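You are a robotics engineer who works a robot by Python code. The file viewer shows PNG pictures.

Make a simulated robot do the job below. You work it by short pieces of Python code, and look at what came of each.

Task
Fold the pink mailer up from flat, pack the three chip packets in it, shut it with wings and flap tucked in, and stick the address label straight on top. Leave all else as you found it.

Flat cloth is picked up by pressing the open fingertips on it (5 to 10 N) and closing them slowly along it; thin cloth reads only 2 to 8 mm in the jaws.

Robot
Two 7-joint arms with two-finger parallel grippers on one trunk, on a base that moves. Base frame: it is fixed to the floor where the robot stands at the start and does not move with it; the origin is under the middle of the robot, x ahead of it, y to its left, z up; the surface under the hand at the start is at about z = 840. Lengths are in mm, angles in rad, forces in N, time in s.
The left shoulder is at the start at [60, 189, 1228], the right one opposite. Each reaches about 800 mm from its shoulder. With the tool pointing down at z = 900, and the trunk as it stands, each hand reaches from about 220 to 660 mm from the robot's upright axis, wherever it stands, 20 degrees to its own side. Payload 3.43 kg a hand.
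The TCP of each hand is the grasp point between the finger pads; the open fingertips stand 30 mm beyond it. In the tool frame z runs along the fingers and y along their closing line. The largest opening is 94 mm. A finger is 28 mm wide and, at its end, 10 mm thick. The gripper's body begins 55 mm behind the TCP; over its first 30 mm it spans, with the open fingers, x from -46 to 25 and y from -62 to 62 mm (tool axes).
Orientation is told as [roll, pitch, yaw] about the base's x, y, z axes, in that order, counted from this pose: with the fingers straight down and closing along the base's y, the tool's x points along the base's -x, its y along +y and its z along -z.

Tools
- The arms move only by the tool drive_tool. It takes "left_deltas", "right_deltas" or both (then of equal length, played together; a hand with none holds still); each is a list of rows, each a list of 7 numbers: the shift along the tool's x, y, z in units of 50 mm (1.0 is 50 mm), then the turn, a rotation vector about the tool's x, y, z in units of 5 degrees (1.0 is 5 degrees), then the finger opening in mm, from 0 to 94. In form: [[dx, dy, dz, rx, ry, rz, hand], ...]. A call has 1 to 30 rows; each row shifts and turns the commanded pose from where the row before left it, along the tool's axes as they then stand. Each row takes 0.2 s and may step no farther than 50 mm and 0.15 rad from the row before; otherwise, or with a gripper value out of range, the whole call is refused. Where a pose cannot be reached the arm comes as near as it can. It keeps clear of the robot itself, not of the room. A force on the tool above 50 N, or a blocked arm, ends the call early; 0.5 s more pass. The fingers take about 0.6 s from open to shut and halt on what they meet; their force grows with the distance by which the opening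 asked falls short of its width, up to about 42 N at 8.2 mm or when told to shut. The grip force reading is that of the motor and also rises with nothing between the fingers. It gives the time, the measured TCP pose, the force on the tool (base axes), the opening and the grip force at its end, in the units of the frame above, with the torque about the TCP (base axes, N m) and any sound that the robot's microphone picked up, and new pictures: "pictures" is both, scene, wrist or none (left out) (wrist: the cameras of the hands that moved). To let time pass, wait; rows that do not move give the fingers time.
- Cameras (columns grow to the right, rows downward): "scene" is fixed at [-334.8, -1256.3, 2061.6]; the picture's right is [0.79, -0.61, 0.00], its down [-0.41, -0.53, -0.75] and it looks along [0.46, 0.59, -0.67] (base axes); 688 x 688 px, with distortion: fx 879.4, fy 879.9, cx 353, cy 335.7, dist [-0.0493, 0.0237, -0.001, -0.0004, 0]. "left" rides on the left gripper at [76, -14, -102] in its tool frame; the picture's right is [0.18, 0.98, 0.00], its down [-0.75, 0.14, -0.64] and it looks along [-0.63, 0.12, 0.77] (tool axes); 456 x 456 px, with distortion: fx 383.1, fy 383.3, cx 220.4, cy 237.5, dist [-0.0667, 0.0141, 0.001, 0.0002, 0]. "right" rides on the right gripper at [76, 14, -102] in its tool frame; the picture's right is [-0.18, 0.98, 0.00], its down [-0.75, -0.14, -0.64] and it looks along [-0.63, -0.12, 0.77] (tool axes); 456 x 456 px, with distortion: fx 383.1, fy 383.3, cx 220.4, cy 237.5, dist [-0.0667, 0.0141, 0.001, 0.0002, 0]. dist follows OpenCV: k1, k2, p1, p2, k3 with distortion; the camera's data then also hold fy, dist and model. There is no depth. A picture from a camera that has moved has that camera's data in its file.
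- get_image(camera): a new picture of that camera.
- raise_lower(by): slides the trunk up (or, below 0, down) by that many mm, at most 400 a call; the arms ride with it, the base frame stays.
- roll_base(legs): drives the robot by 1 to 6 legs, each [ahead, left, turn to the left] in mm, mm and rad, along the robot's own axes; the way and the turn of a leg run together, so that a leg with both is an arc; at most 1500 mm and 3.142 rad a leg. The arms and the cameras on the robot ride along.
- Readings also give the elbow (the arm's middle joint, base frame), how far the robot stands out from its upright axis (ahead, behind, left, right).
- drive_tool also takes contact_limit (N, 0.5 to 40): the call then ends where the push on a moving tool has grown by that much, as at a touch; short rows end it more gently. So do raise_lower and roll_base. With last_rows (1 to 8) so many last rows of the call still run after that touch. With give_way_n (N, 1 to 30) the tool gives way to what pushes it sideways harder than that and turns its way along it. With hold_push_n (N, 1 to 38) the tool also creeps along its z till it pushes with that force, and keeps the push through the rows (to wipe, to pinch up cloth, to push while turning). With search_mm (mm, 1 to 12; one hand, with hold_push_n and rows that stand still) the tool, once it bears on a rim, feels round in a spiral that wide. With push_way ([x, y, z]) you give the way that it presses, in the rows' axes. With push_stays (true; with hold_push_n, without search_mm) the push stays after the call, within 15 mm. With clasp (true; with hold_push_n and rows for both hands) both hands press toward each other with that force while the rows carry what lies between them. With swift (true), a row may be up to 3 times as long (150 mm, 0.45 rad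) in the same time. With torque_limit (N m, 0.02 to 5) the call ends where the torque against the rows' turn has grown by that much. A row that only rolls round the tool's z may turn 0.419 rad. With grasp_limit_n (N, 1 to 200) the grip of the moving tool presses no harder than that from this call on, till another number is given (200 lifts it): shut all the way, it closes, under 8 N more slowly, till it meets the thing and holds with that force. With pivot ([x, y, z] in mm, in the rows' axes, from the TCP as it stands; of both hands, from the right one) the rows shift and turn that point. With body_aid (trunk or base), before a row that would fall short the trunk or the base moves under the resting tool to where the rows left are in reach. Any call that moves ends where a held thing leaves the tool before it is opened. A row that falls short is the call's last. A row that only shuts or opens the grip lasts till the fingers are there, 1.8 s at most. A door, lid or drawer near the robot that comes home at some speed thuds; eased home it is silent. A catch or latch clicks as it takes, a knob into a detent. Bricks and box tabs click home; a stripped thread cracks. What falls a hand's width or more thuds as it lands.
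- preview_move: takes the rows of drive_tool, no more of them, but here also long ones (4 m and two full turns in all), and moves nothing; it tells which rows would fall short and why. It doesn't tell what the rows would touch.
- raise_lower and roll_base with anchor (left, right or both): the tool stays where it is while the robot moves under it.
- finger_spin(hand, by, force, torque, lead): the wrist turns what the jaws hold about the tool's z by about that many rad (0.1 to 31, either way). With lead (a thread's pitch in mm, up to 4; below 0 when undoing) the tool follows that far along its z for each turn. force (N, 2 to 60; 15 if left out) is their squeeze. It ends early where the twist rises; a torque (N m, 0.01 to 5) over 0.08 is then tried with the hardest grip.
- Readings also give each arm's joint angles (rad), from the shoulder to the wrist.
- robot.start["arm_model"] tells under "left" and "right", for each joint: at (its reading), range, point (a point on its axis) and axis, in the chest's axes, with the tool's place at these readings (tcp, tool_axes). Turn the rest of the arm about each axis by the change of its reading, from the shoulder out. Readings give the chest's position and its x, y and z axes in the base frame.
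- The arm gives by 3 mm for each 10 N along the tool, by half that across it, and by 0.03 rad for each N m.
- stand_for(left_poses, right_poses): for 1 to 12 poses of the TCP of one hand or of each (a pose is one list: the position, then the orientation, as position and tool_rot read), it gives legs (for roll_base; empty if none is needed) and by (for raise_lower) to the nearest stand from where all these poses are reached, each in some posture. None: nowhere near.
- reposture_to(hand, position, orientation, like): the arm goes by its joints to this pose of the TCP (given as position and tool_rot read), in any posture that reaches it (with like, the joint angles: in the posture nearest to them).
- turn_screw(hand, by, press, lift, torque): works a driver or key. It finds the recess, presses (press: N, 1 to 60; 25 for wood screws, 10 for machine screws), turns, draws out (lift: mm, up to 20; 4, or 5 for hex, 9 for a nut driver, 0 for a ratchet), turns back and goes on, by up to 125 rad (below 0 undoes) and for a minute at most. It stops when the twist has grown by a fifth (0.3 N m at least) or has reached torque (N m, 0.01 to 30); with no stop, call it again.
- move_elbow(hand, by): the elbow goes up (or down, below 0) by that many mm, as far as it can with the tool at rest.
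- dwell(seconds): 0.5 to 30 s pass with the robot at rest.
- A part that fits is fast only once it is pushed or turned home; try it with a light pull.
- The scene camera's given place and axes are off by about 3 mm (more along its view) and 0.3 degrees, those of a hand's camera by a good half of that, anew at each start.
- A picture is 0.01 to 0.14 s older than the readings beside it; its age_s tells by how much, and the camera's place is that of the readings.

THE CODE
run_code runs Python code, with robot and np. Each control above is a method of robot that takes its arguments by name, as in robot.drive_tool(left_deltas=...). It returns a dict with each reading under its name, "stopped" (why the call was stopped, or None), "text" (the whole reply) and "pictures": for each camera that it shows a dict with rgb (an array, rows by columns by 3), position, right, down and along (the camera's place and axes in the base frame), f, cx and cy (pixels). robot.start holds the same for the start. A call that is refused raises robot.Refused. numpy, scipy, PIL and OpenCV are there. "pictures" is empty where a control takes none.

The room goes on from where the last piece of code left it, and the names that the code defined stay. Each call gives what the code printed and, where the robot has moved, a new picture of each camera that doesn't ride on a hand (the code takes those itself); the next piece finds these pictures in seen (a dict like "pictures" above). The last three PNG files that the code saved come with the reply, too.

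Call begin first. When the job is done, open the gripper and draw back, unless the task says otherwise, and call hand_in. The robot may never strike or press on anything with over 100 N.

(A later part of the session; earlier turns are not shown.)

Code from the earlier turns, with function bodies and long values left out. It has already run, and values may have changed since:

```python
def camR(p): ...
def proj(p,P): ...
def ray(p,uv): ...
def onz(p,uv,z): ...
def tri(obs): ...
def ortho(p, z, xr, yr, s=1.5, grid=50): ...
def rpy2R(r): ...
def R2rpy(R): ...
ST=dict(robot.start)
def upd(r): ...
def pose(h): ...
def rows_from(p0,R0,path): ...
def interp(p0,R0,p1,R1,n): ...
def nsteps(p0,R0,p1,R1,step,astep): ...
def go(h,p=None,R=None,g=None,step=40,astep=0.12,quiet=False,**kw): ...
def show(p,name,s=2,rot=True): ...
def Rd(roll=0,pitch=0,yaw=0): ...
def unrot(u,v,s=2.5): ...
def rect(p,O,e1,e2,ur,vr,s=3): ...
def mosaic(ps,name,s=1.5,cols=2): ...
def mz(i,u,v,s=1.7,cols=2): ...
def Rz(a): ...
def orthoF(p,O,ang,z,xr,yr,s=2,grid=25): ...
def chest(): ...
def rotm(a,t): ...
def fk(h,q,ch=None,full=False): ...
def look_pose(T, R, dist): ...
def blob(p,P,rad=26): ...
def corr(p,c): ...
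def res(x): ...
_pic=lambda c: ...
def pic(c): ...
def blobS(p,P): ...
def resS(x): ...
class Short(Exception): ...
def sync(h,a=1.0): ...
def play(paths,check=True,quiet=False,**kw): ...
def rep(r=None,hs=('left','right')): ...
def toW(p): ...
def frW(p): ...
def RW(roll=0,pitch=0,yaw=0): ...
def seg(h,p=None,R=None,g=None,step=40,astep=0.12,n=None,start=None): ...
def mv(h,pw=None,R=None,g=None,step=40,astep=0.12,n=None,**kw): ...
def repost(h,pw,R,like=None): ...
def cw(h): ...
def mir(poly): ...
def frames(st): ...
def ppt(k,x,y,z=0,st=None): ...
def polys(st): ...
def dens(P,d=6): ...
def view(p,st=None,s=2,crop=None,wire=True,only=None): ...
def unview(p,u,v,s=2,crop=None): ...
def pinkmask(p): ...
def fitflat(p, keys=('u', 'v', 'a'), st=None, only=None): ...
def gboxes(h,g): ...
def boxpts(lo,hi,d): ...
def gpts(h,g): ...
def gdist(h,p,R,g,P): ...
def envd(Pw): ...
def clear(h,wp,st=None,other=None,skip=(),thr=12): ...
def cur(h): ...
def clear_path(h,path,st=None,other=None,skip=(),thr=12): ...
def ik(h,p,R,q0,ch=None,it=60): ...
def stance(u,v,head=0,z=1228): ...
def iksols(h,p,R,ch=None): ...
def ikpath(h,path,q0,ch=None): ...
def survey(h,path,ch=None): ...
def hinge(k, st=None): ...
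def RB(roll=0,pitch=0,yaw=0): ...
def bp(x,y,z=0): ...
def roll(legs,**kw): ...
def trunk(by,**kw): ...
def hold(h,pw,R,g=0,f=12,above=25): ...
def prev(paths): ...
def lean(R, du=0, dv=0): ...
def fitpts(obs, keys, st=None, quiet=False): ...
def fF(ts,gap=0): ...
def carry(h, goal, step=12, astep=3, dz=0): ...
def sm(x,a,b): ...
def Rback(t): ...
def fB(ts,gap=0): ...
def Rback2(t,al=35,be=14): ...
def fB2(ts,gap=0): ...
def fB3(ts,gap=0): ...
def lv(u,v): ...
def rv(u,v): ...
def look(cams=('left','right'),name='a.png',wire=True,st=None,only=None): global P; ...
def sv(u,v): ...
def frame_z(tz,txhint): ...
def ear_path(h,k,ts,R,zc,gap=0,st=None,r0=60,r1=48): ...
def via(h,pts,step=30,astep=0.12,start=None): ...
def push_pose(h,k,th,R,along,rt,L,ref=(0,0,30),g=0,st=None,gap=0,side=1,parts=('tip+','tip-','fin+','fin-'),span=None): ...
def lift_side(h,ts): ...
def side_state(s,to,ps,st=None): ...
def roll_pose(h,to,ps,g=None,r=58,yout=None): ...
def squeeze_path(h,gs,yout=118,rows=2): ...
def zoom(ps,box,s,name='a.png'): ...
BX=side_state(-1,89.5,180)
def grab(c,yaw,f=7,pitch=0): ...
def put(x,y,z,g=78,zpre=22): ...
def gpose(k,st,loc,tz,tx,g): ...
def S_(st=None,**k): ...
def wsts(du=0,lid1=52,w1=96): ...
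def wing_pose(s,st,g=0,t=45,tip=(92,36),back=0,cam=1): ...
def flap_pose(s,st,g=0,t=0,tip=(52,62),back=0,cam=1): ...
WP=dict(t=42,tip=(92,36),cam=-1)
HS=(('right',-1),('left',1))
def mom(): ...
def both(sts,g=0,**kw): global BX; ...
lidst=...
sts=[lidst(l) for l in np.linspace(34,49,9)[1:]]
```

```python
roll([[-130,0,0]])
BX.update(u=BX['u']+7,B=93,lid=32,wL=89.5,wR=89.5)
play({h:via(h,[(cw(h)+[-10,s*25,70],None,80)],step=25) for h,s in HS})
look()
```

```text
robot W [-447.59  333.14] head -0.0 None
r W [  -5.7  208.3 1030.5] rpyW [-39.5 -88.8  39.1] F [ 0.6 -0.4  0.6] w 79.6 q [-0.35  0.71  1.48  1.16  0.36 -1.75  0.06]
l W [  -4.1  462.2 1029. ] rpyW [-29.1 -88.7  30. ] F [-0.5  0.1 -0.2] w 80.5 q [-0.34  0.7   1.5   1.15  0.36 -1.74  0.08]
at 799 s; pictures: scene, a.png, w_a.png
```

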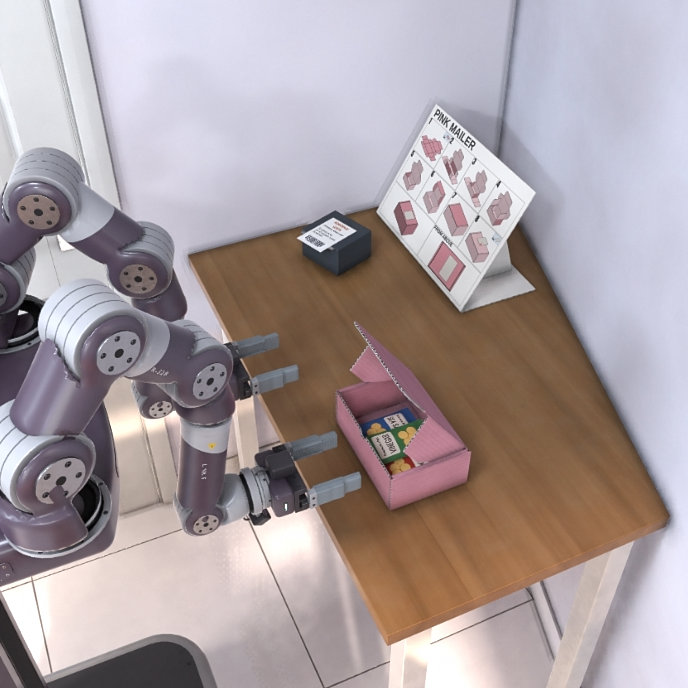

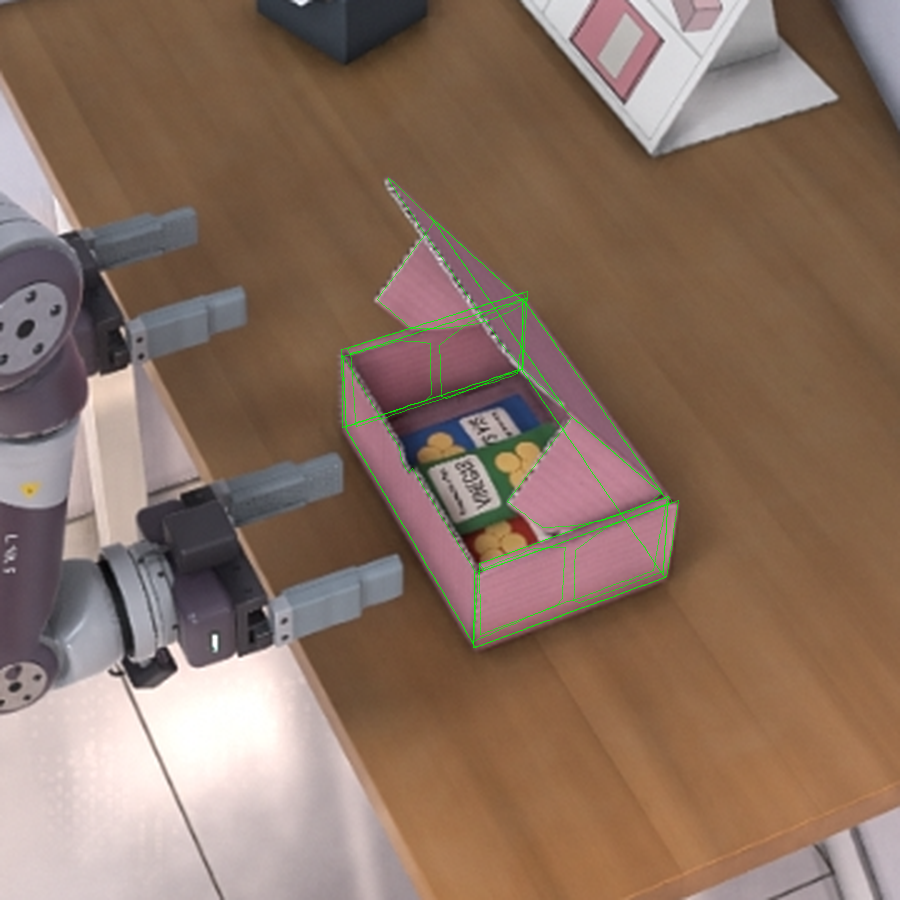

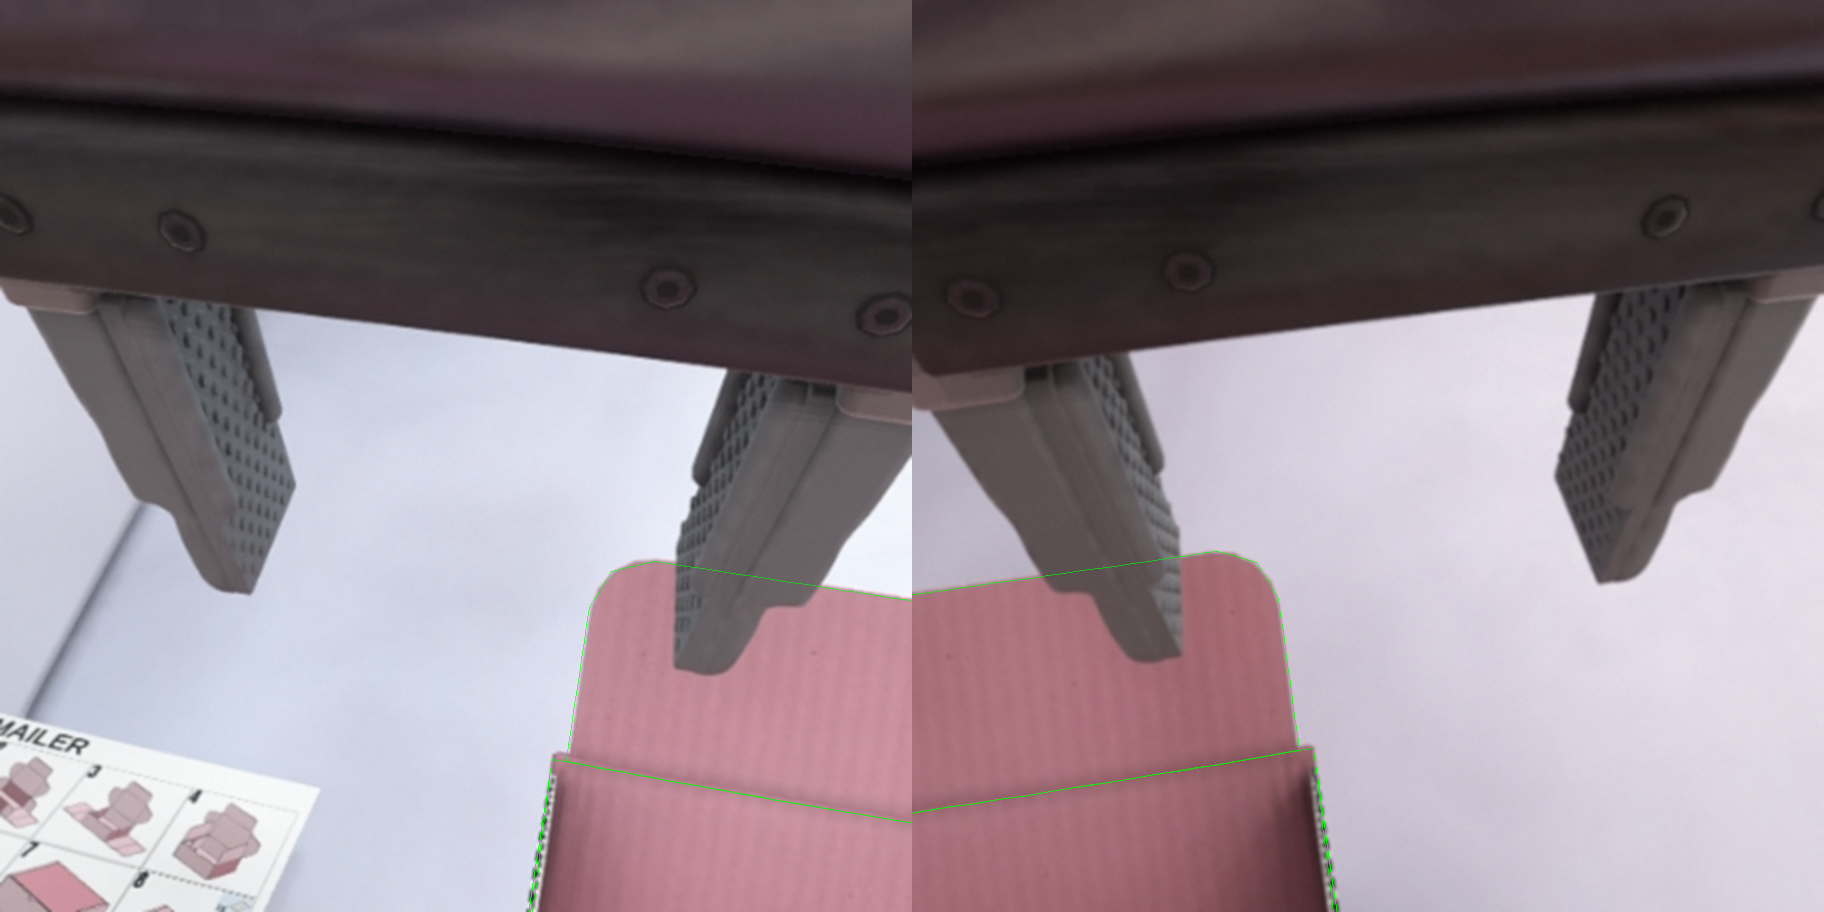

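```python
FP=dict(t=12,tip=(48,62),cam=-1)
roll([[-100,0,0]])
play({'left':via('left',[(cw('left')+[30,90,50],None,0)],step=30)},quiet=True)
repost('left',[-110,580,1060],RW(0,0,-60),[0.1,0.7,0.3,1.6,0,0.5,-1.0])
p,R,g=flap_pose(-1,BX,36,back=85,**FP); pw=toW(p); print(pw)
x,y,a=ST['robot x, y, heading']; ru=toW([x,y,0])[0]
off=np.array([ru+310,0,0])
pr=via('right',[(cw('right')+[20,-80,30],RW(0,-90,30),36),(pw+off,R,36)],step=30)
print(clear_path('right',pr,other=cur('left'),thr=30))
play({'right':pr})
```

```text
robot W [-548.78  335.67] head 0.0 None
l W [-110.7  581.2 1060.4] rpyW [ -0.2   0.1 -59.9] F [ 0.8 -0.2  0.2] w 0.0 q [ 0.15  0.49  0.7   1.51 -0.    0.44 -1.19]
[ 132.66  159.51 1099.71]
{}
r W [-105.6  159.8 1098.7] rpyW [-72.7 -54.7 159.1] F [-0.3 -0.7 -0.2] w 36.7 q [ 0.47  0.76  1.1   0.81 -1.97 -1.57 -0.16]
at 808 s; pictures: scene
```

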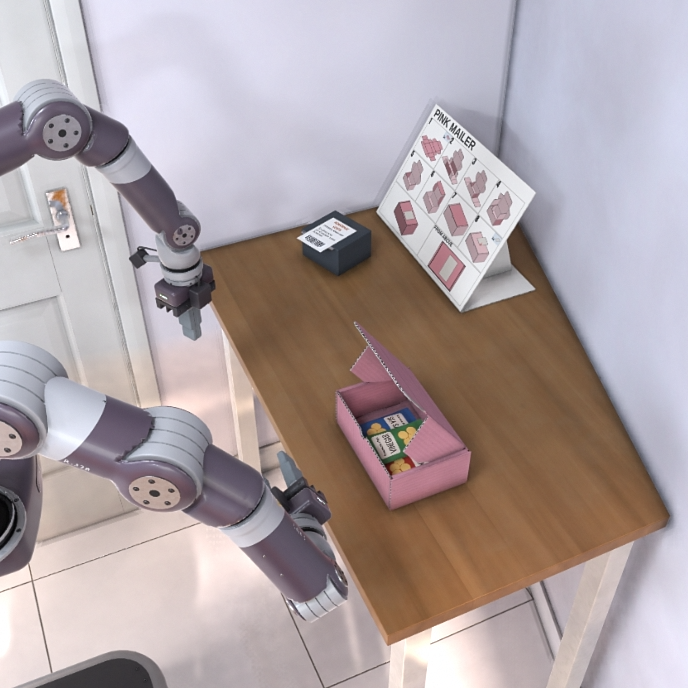

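```python
roll([[235,-10,0]])
play({'right':seg('right',*flap_pose(-1,BX,40,back=60,**FP),step=12)})
look(('right',))
```

```text
robot W [-315.13  325.89] head 0.2 None
r W [ 134.1  184.5 1096.2] rpyW [-72.8 -54.9 159.3] F [-0.1 -0.   0.5] w 40.4 q [ 0.4   0.73  1.12  0.84 -1.9  -1.54 -0.16]
at 811 s; pictures: scene, a.png, w_a.png
```

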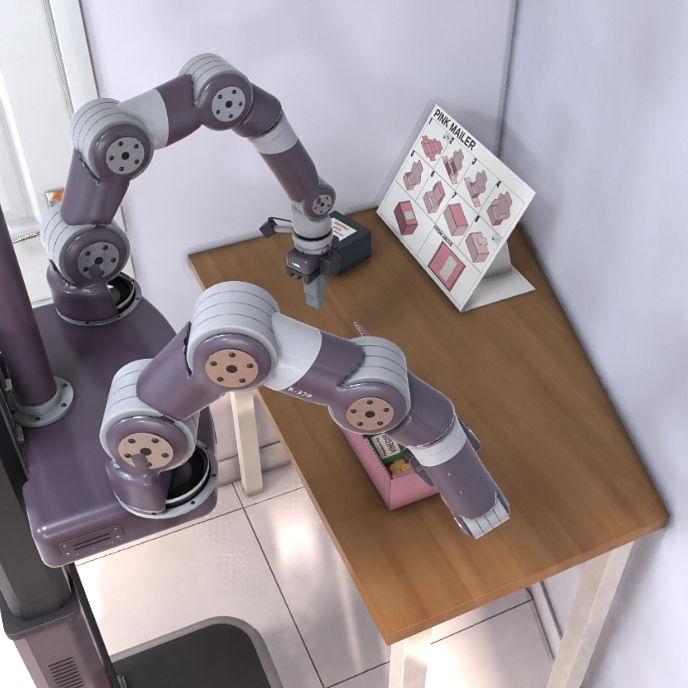

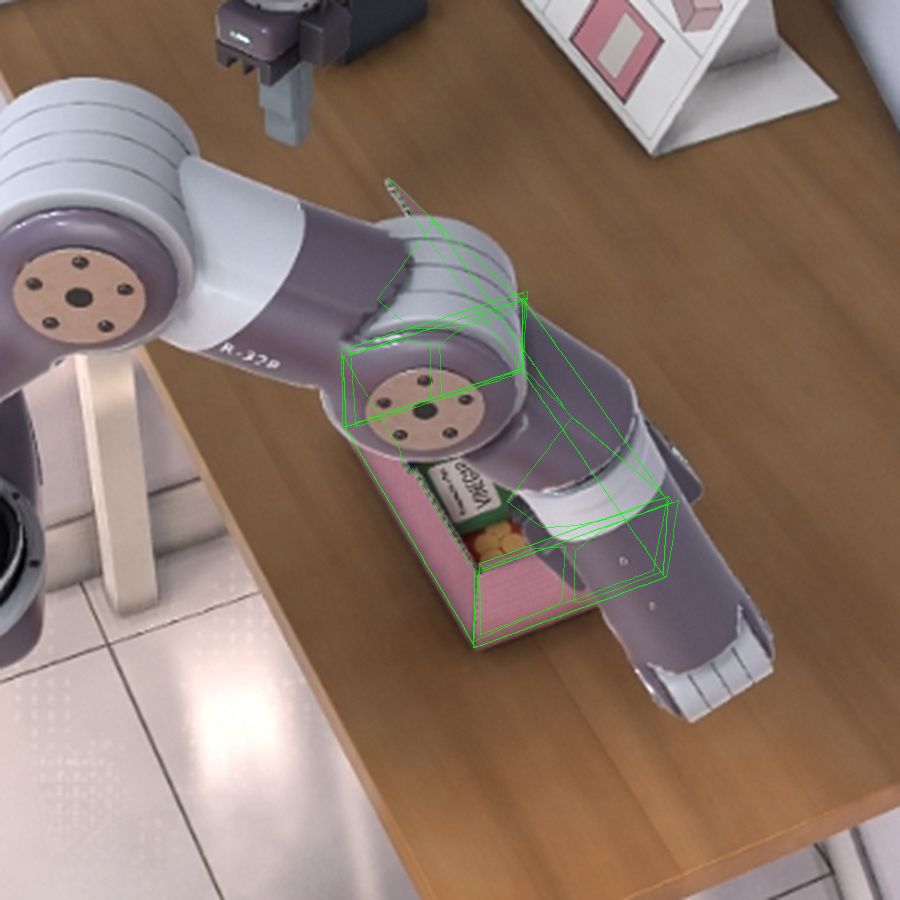

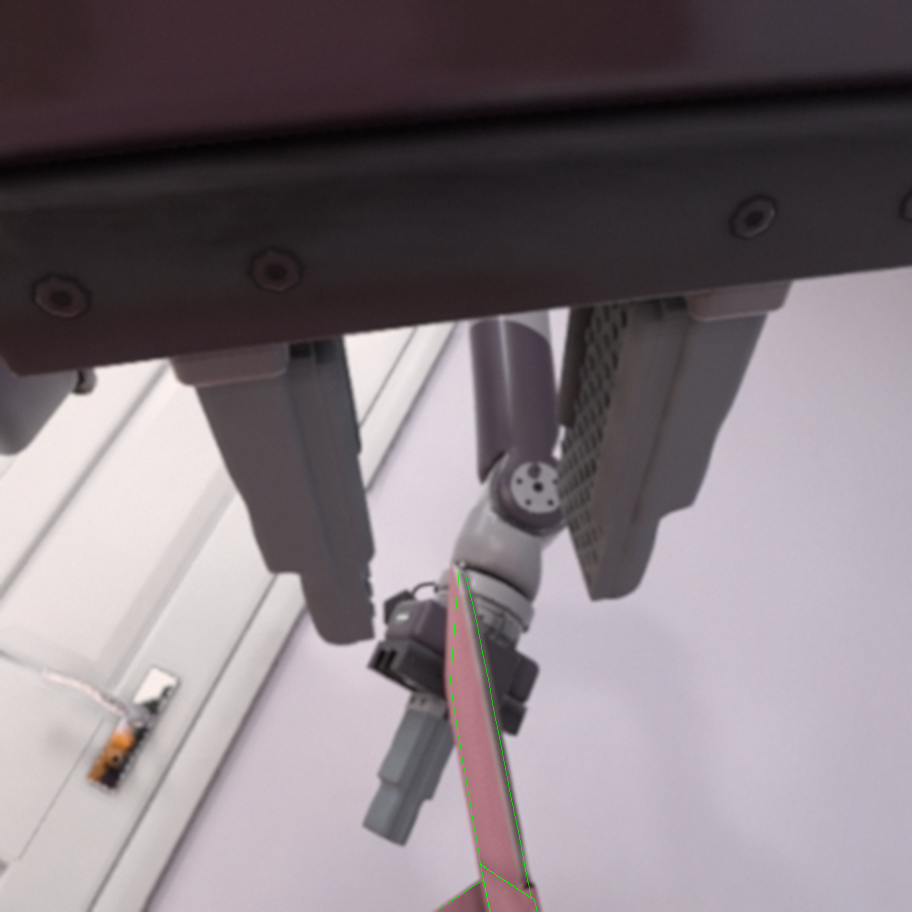

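```python
mv('left',[170,610,1000],RW(0,-42,-90),80,step=25)
play({'right':seg('right',*flap_pose(-1,BX,30,back=0,**FP),step=8)},contact_limit=3)
mv('right',g=0,n=6); mom()
def flapmove(sts,g=0,**kw):
    global BX
    pa=[flap_pose(-1,st,g,**FP) for st in sts+[sts[-1]]*2]
    print(clear_path('right',[(a,b,7) for a,b,c in pa[:-2]],sts,skip=('flap',),thr=15))
    r=play({'right':pa},**kw); mom()
    if not r['stopped']: BX=dict(sts[-1])
    return r
r=flapmove([S_(lid=32+12*f,flap=-1.7+36.7*f) for f in np.linspace(0,1,13)[1:]],contact_limit=10)
look()
```

```text
Traceback (most recent call last):
  File "code122", line 1, in <module>
    mv('left',[170,610,1000],RW(0,-42,-90),80,step=25)
    ~~^^^^^^^^^^^^^^^^^^^^^^^^^^^^^^^^^^^^^^^^^^^^^^^^
  File "code16", line 10, in mv
    return play({h:seg(h,None if pw is None else frW(pw),R,g,step,astep,n)},**kw)
  File "code15", line 33, in play
    if 'every row is in reach' not in pv['text'] or 'short' in pv['text']: raise Short(pv['text'])
                                                                           ^^^^^^^^^^^^^^^^^^^^^^^
Short: left hand would fall short: row 8 (row 8: joint 6 at its end (1 is at the shoulder); short by 9.0 mm and 0.105 rad; another posture of the arm reaches the last pose; with body_aid the robot looks for a place from which the rows are in reach)
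at 811 s; pictures: scene
```

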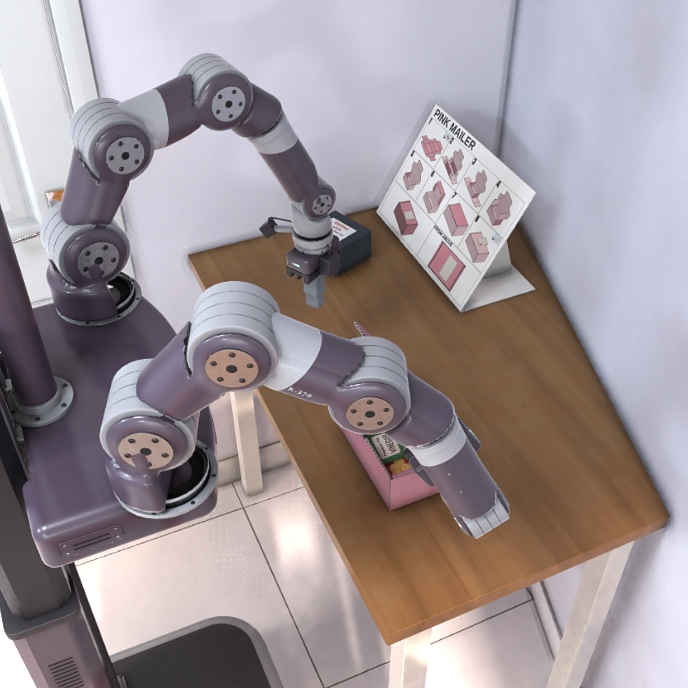

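```python
mv('left',[120,590,960],RW(0,-36,-75),80,step=25)
play({'right':seg('right',*flap_pose(-1,BX,30,back=0,**FP),step=8)},contact_limit=3)
mv('right',g=0,n=6); mom()
def flapmove(sts,g=0,**kw):
    global BX
    pa=[flap_pose(-1,st,g,**FP) for st in sts+[sts[-1]]*2]
    print(clear_path('right',[(a,b,7) for a,b,c in pa[:-2]],sts,skip=('flap',),thr=15))
    r=play({'right':pa},**kw); mom()
    if not r['stopped']: BX=dict(sts[-1])
    return r
r=flapmove([S_(lid=32+12*f,flap=-1.7+36.7*f) for f in np.linspace(0,1,13)[1:]],contact_limit=10)
look()
```

```text
l W [118.6 592.2 960.5] rpyW [  0.2 -36.2 -75.1] F [ 0.9  0.  -0.5] w 80.1 q [ 0.52  0.76  0.99  1.    0.92  0.81 -2.62]
r W [ 141.6  241.4 1082.8] rpyW [-72.6 -54.7 158.9] F [-0.1 -1.3  0.4] w 29.7 q [ 0.25  0.7   1.15  0.88 -1.76 -1.46 -0.19]
r W [ 140.4  242.2 1085.7] rpyW [-72.1 -54.6 158.6] F [-0.2 -1.9  0.9] w 6.7 q [ 0.25  0.7   1.15  0.88 -1.76 -1.46 -0.18]
  M [array([-0.04, -0.06, -0.04]), array([ 0.03, -0.02, -0.04])] grip 19.4 0.0
{}
r W [  96.4  242.8 1028.5] rpyW [-88.1  -8.  167.9] F [-1.2 -1.5 -0.3] w 6.7 q [ 0.3   0.88  1.36  0.67 -1.66 -1.56 -1.2 ]
  M [array([ 0.05,  0.15, -0.01]), array([ 0.05,  0.02, -0.01])] grip 19.9 0.0
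at 823 s; pictures: scene, a.png, w_a.png
```

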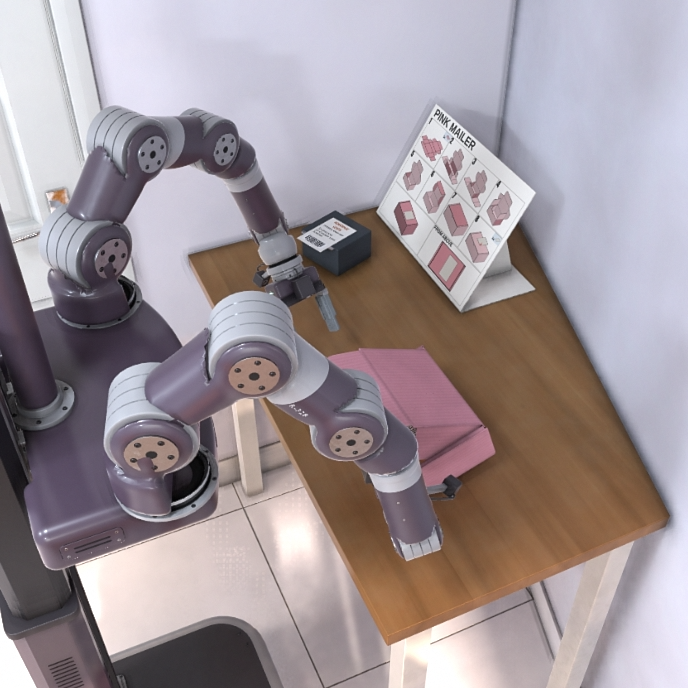

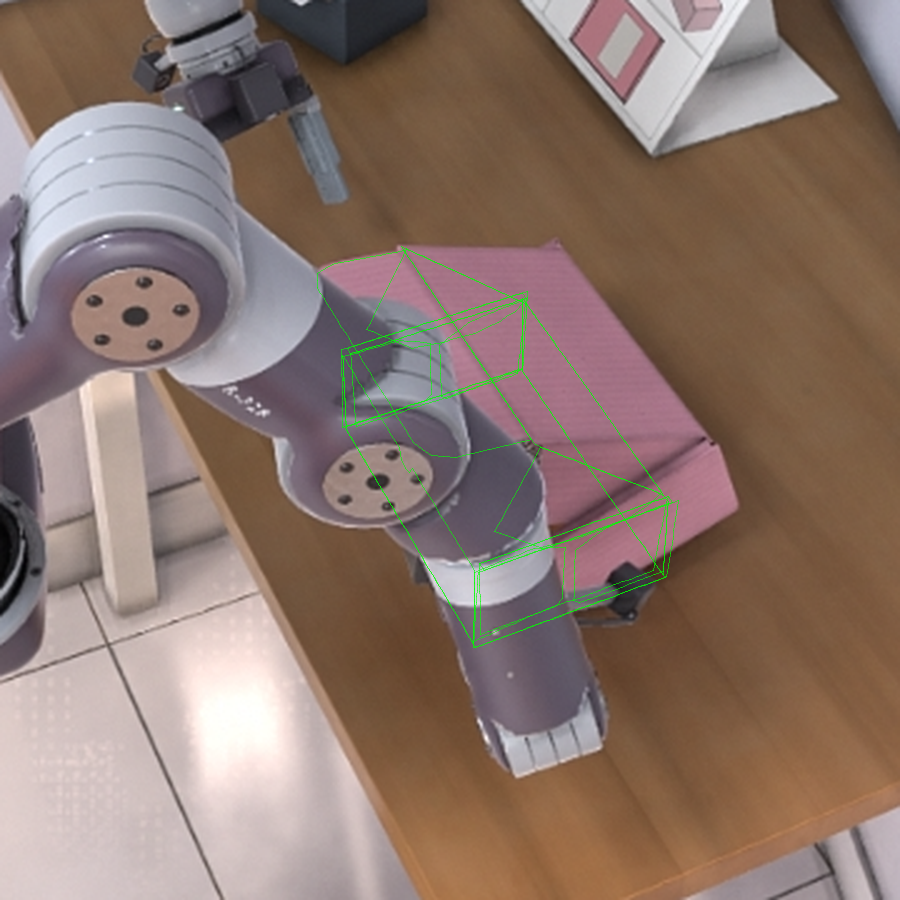

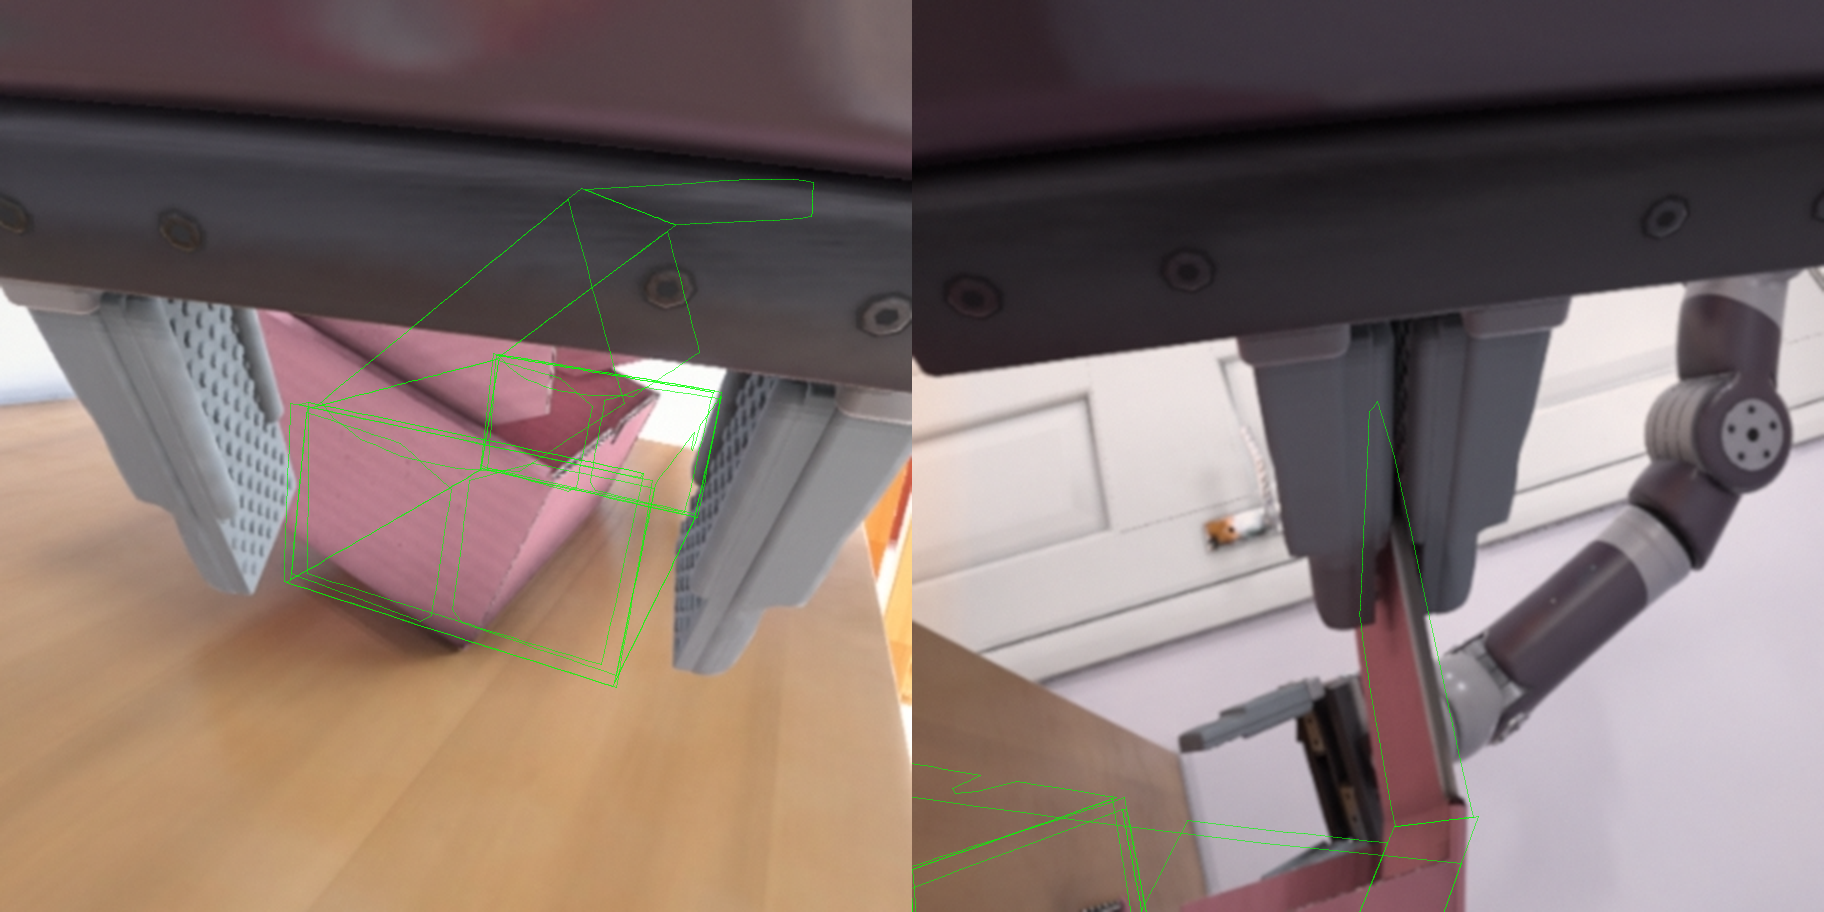

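```python
r=flapmove([S_(lid=44-2*f,flap=35-33*f) for f in np.linspace(0,1,15)[1:]],contact_limit=10)
look()
```

```text
{}
r W [ 112.8  241.9 1060. ] rpyW [-78.8 -41.8 163.3] F [-0.5 -0.   0.6] w 6.7 q [ 0.28  0.69  1.28  0.86 -1.73 -1.47 -0.52]
  M [array([-0.01, -0.02,  0.03]), array([ 0.03, -0.01,  0.02])] grip 19.5 0.1
at 826 s; pictures: scene, a.png, w_a.png
```

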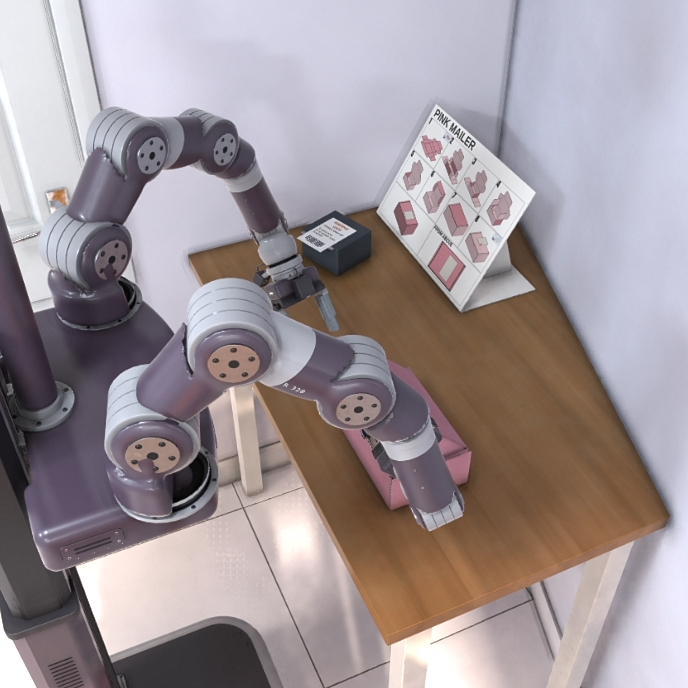

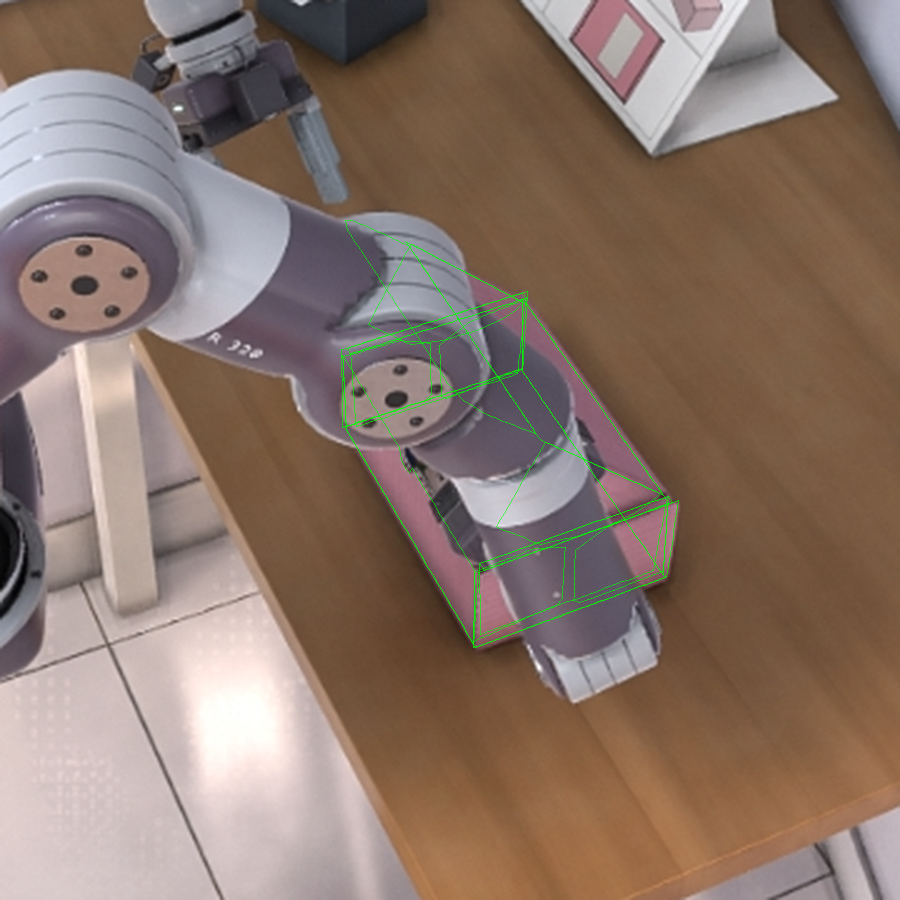

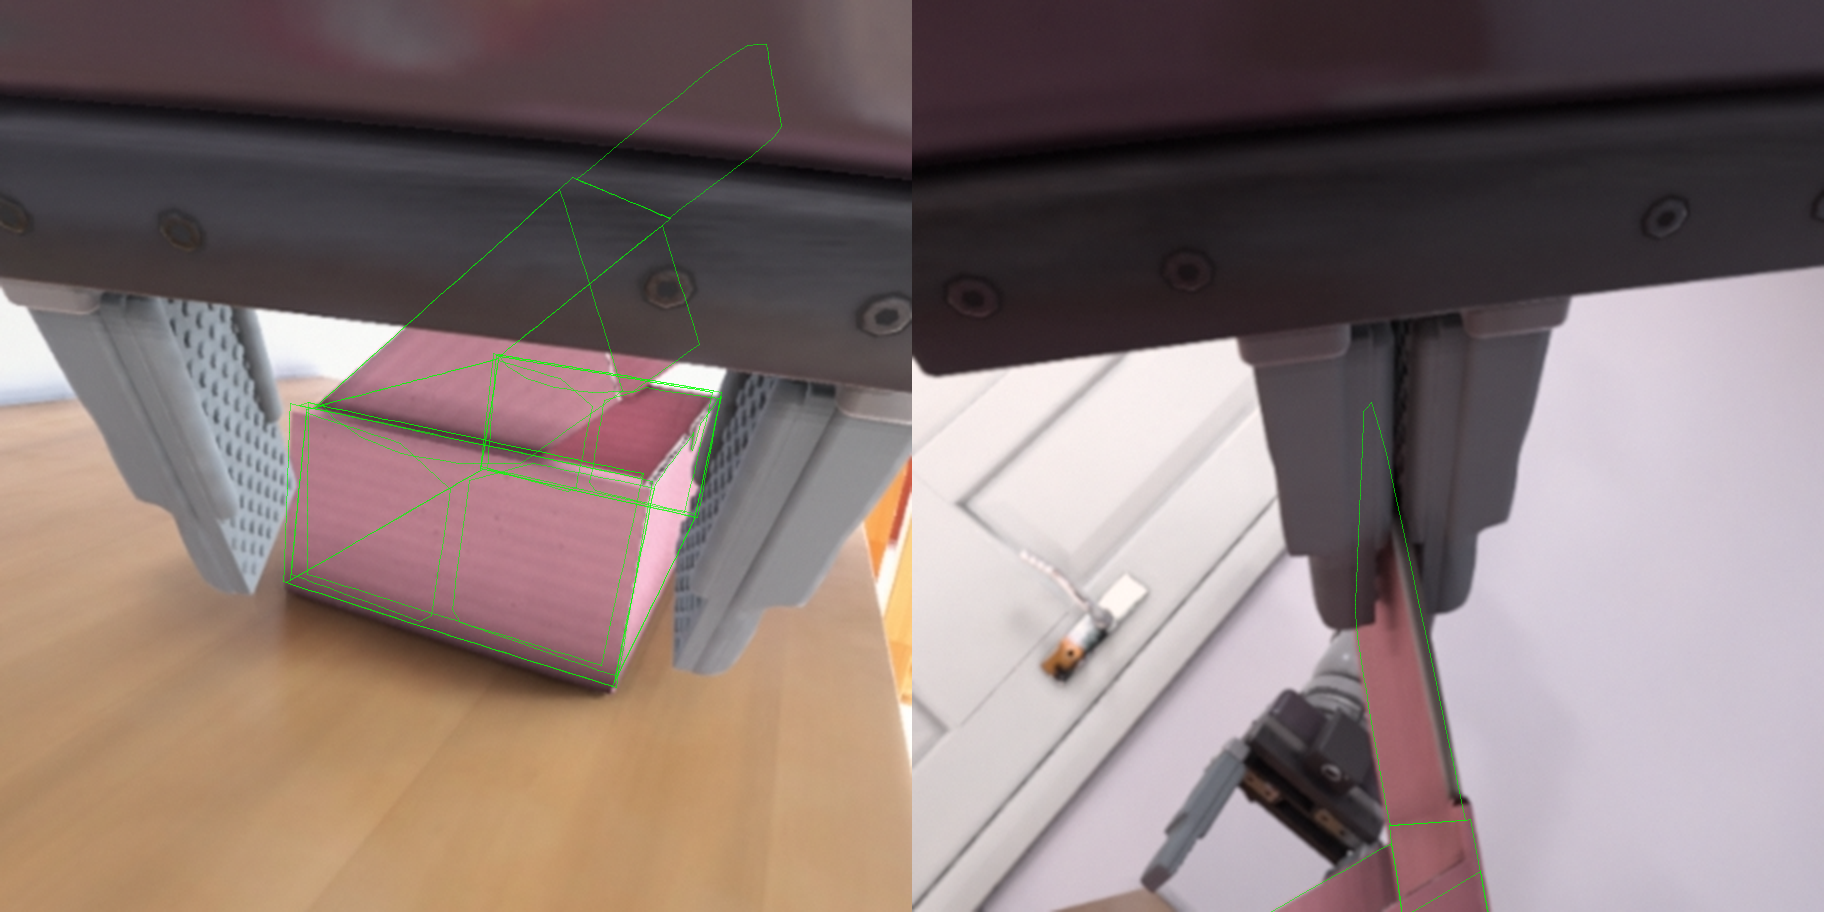

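```python
r=flapmove([S_(lid=42+5*f,flap=2+4*f) for f in np.linspace(0,1,5)[1:]],contact_limit=10)
RL=RB(0,0,-90)
tp=push_pose('left','lid',47,RL,0,12,142.5,gap=2.5); tw=toW(tp[0]); print(tw-bp(0,0,0))
pl=via('left',[([170,590,1030],RW(0,-10,-80),0),([tw[0]+15,520,1050],RL,0),(tw+[15,0,50],RL,0),(tw+[6,0,8],RL,0)],step=25)
print(clear_path('left',pl,other=cur('right'),thr=25))
play({'left':pl})
mv('left',tw,step=3,contact_limit=4); mom()
look()
```

```text
{}
r W [  99.6  242.4 1044.4] rpyW [-82.  -32.9 165.7] F [0.5 0.5 1.9] w 6.7 q [ 0.29  0.74  1.33  0.81 -1.71 -1.49 -0.73]
  M [array([ 0.03, -0.03,  0.04]), array([-0.02, -0.01,  0.  ])] grip 19.9 0.0
[ 67.82   0.   125.59]
{'B': (23.7, 18, 'tip-'), 'lid': (14.0, 18, 'tip-')}
l W [258.2 334.2 976.5] rpyW [ -0.3   0.  -90. ] F [-0.1 -0.2 -0.5] w 0.3 q [-0.34  1.32  0.26  0.67  0.    0.89 -1.24]
l W [251.  333.5 967.7] rpyW [ -0.3   0.  -90. ] F [-0.9  1.1  0.5] w 0.3 q [-0.34  1.3   0.29  0.69  0.    0.85 -1.23]
  M [array([ 0.02, -0.01,  0.02]), array([0.02, 0.  , 0.01])] grip 19.6 0.0
at 834 s; pictures: scene, a.png, w_a.png
```

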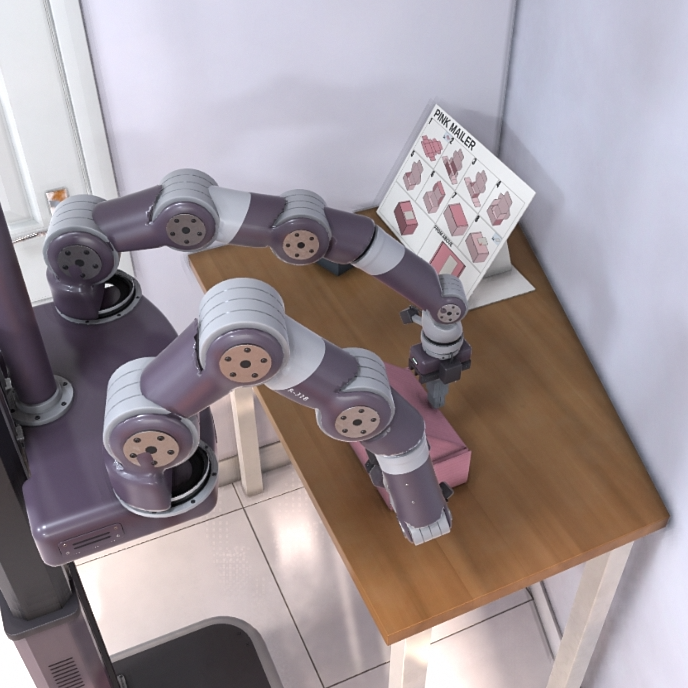

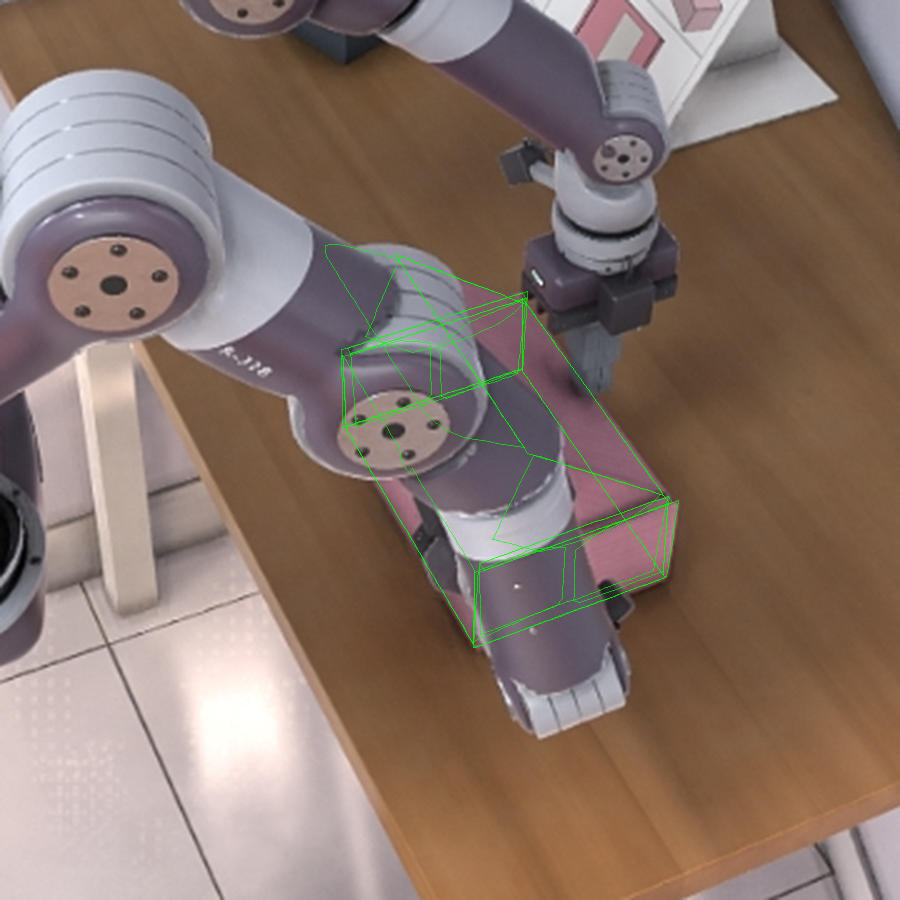

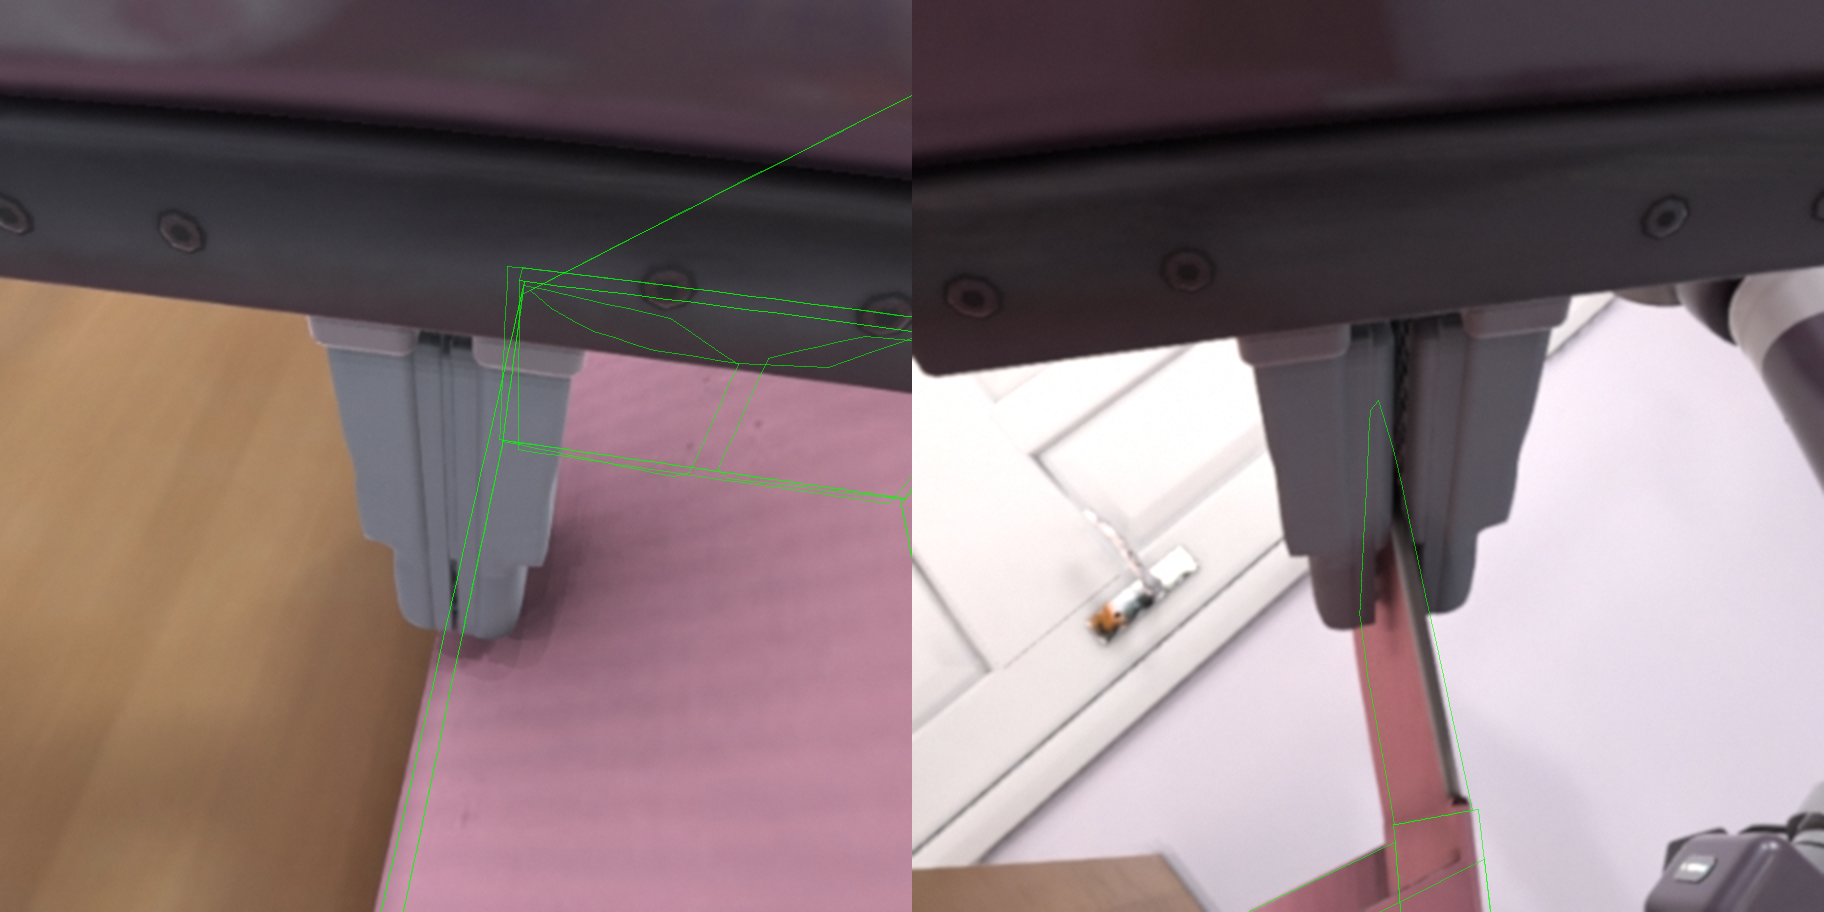

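```python
r=flapmove([S_(flap=a) for a in np.linspace(6,50,13)[1:]],contact_limit=10); rep(None,('left',))
look()
```

```text
{}
r W [  91.6  241.5 1004.6] rpyW [-92.1   9.5 168. ] F [-1.2 -2.   1. ] w 6.7 q [ 0.3   1.1   1.32  0.48 -1.65 -1.63 -1.5 ]
  M [array([0.  , 0.24, 0.02]), array([ 0.01, -0.02,  0.03])] grip 19.8 0.0
l W [250.9 333.7 968. ] rpyW [ -0.3   0.  -90. ] F [1.4 0.3 0.3] w 0.3 q [-0.34  1.3   0.29  0.7   0.    0.85 -1.23]
at 837 s; pictures: scene, a.png, w_a.png
```

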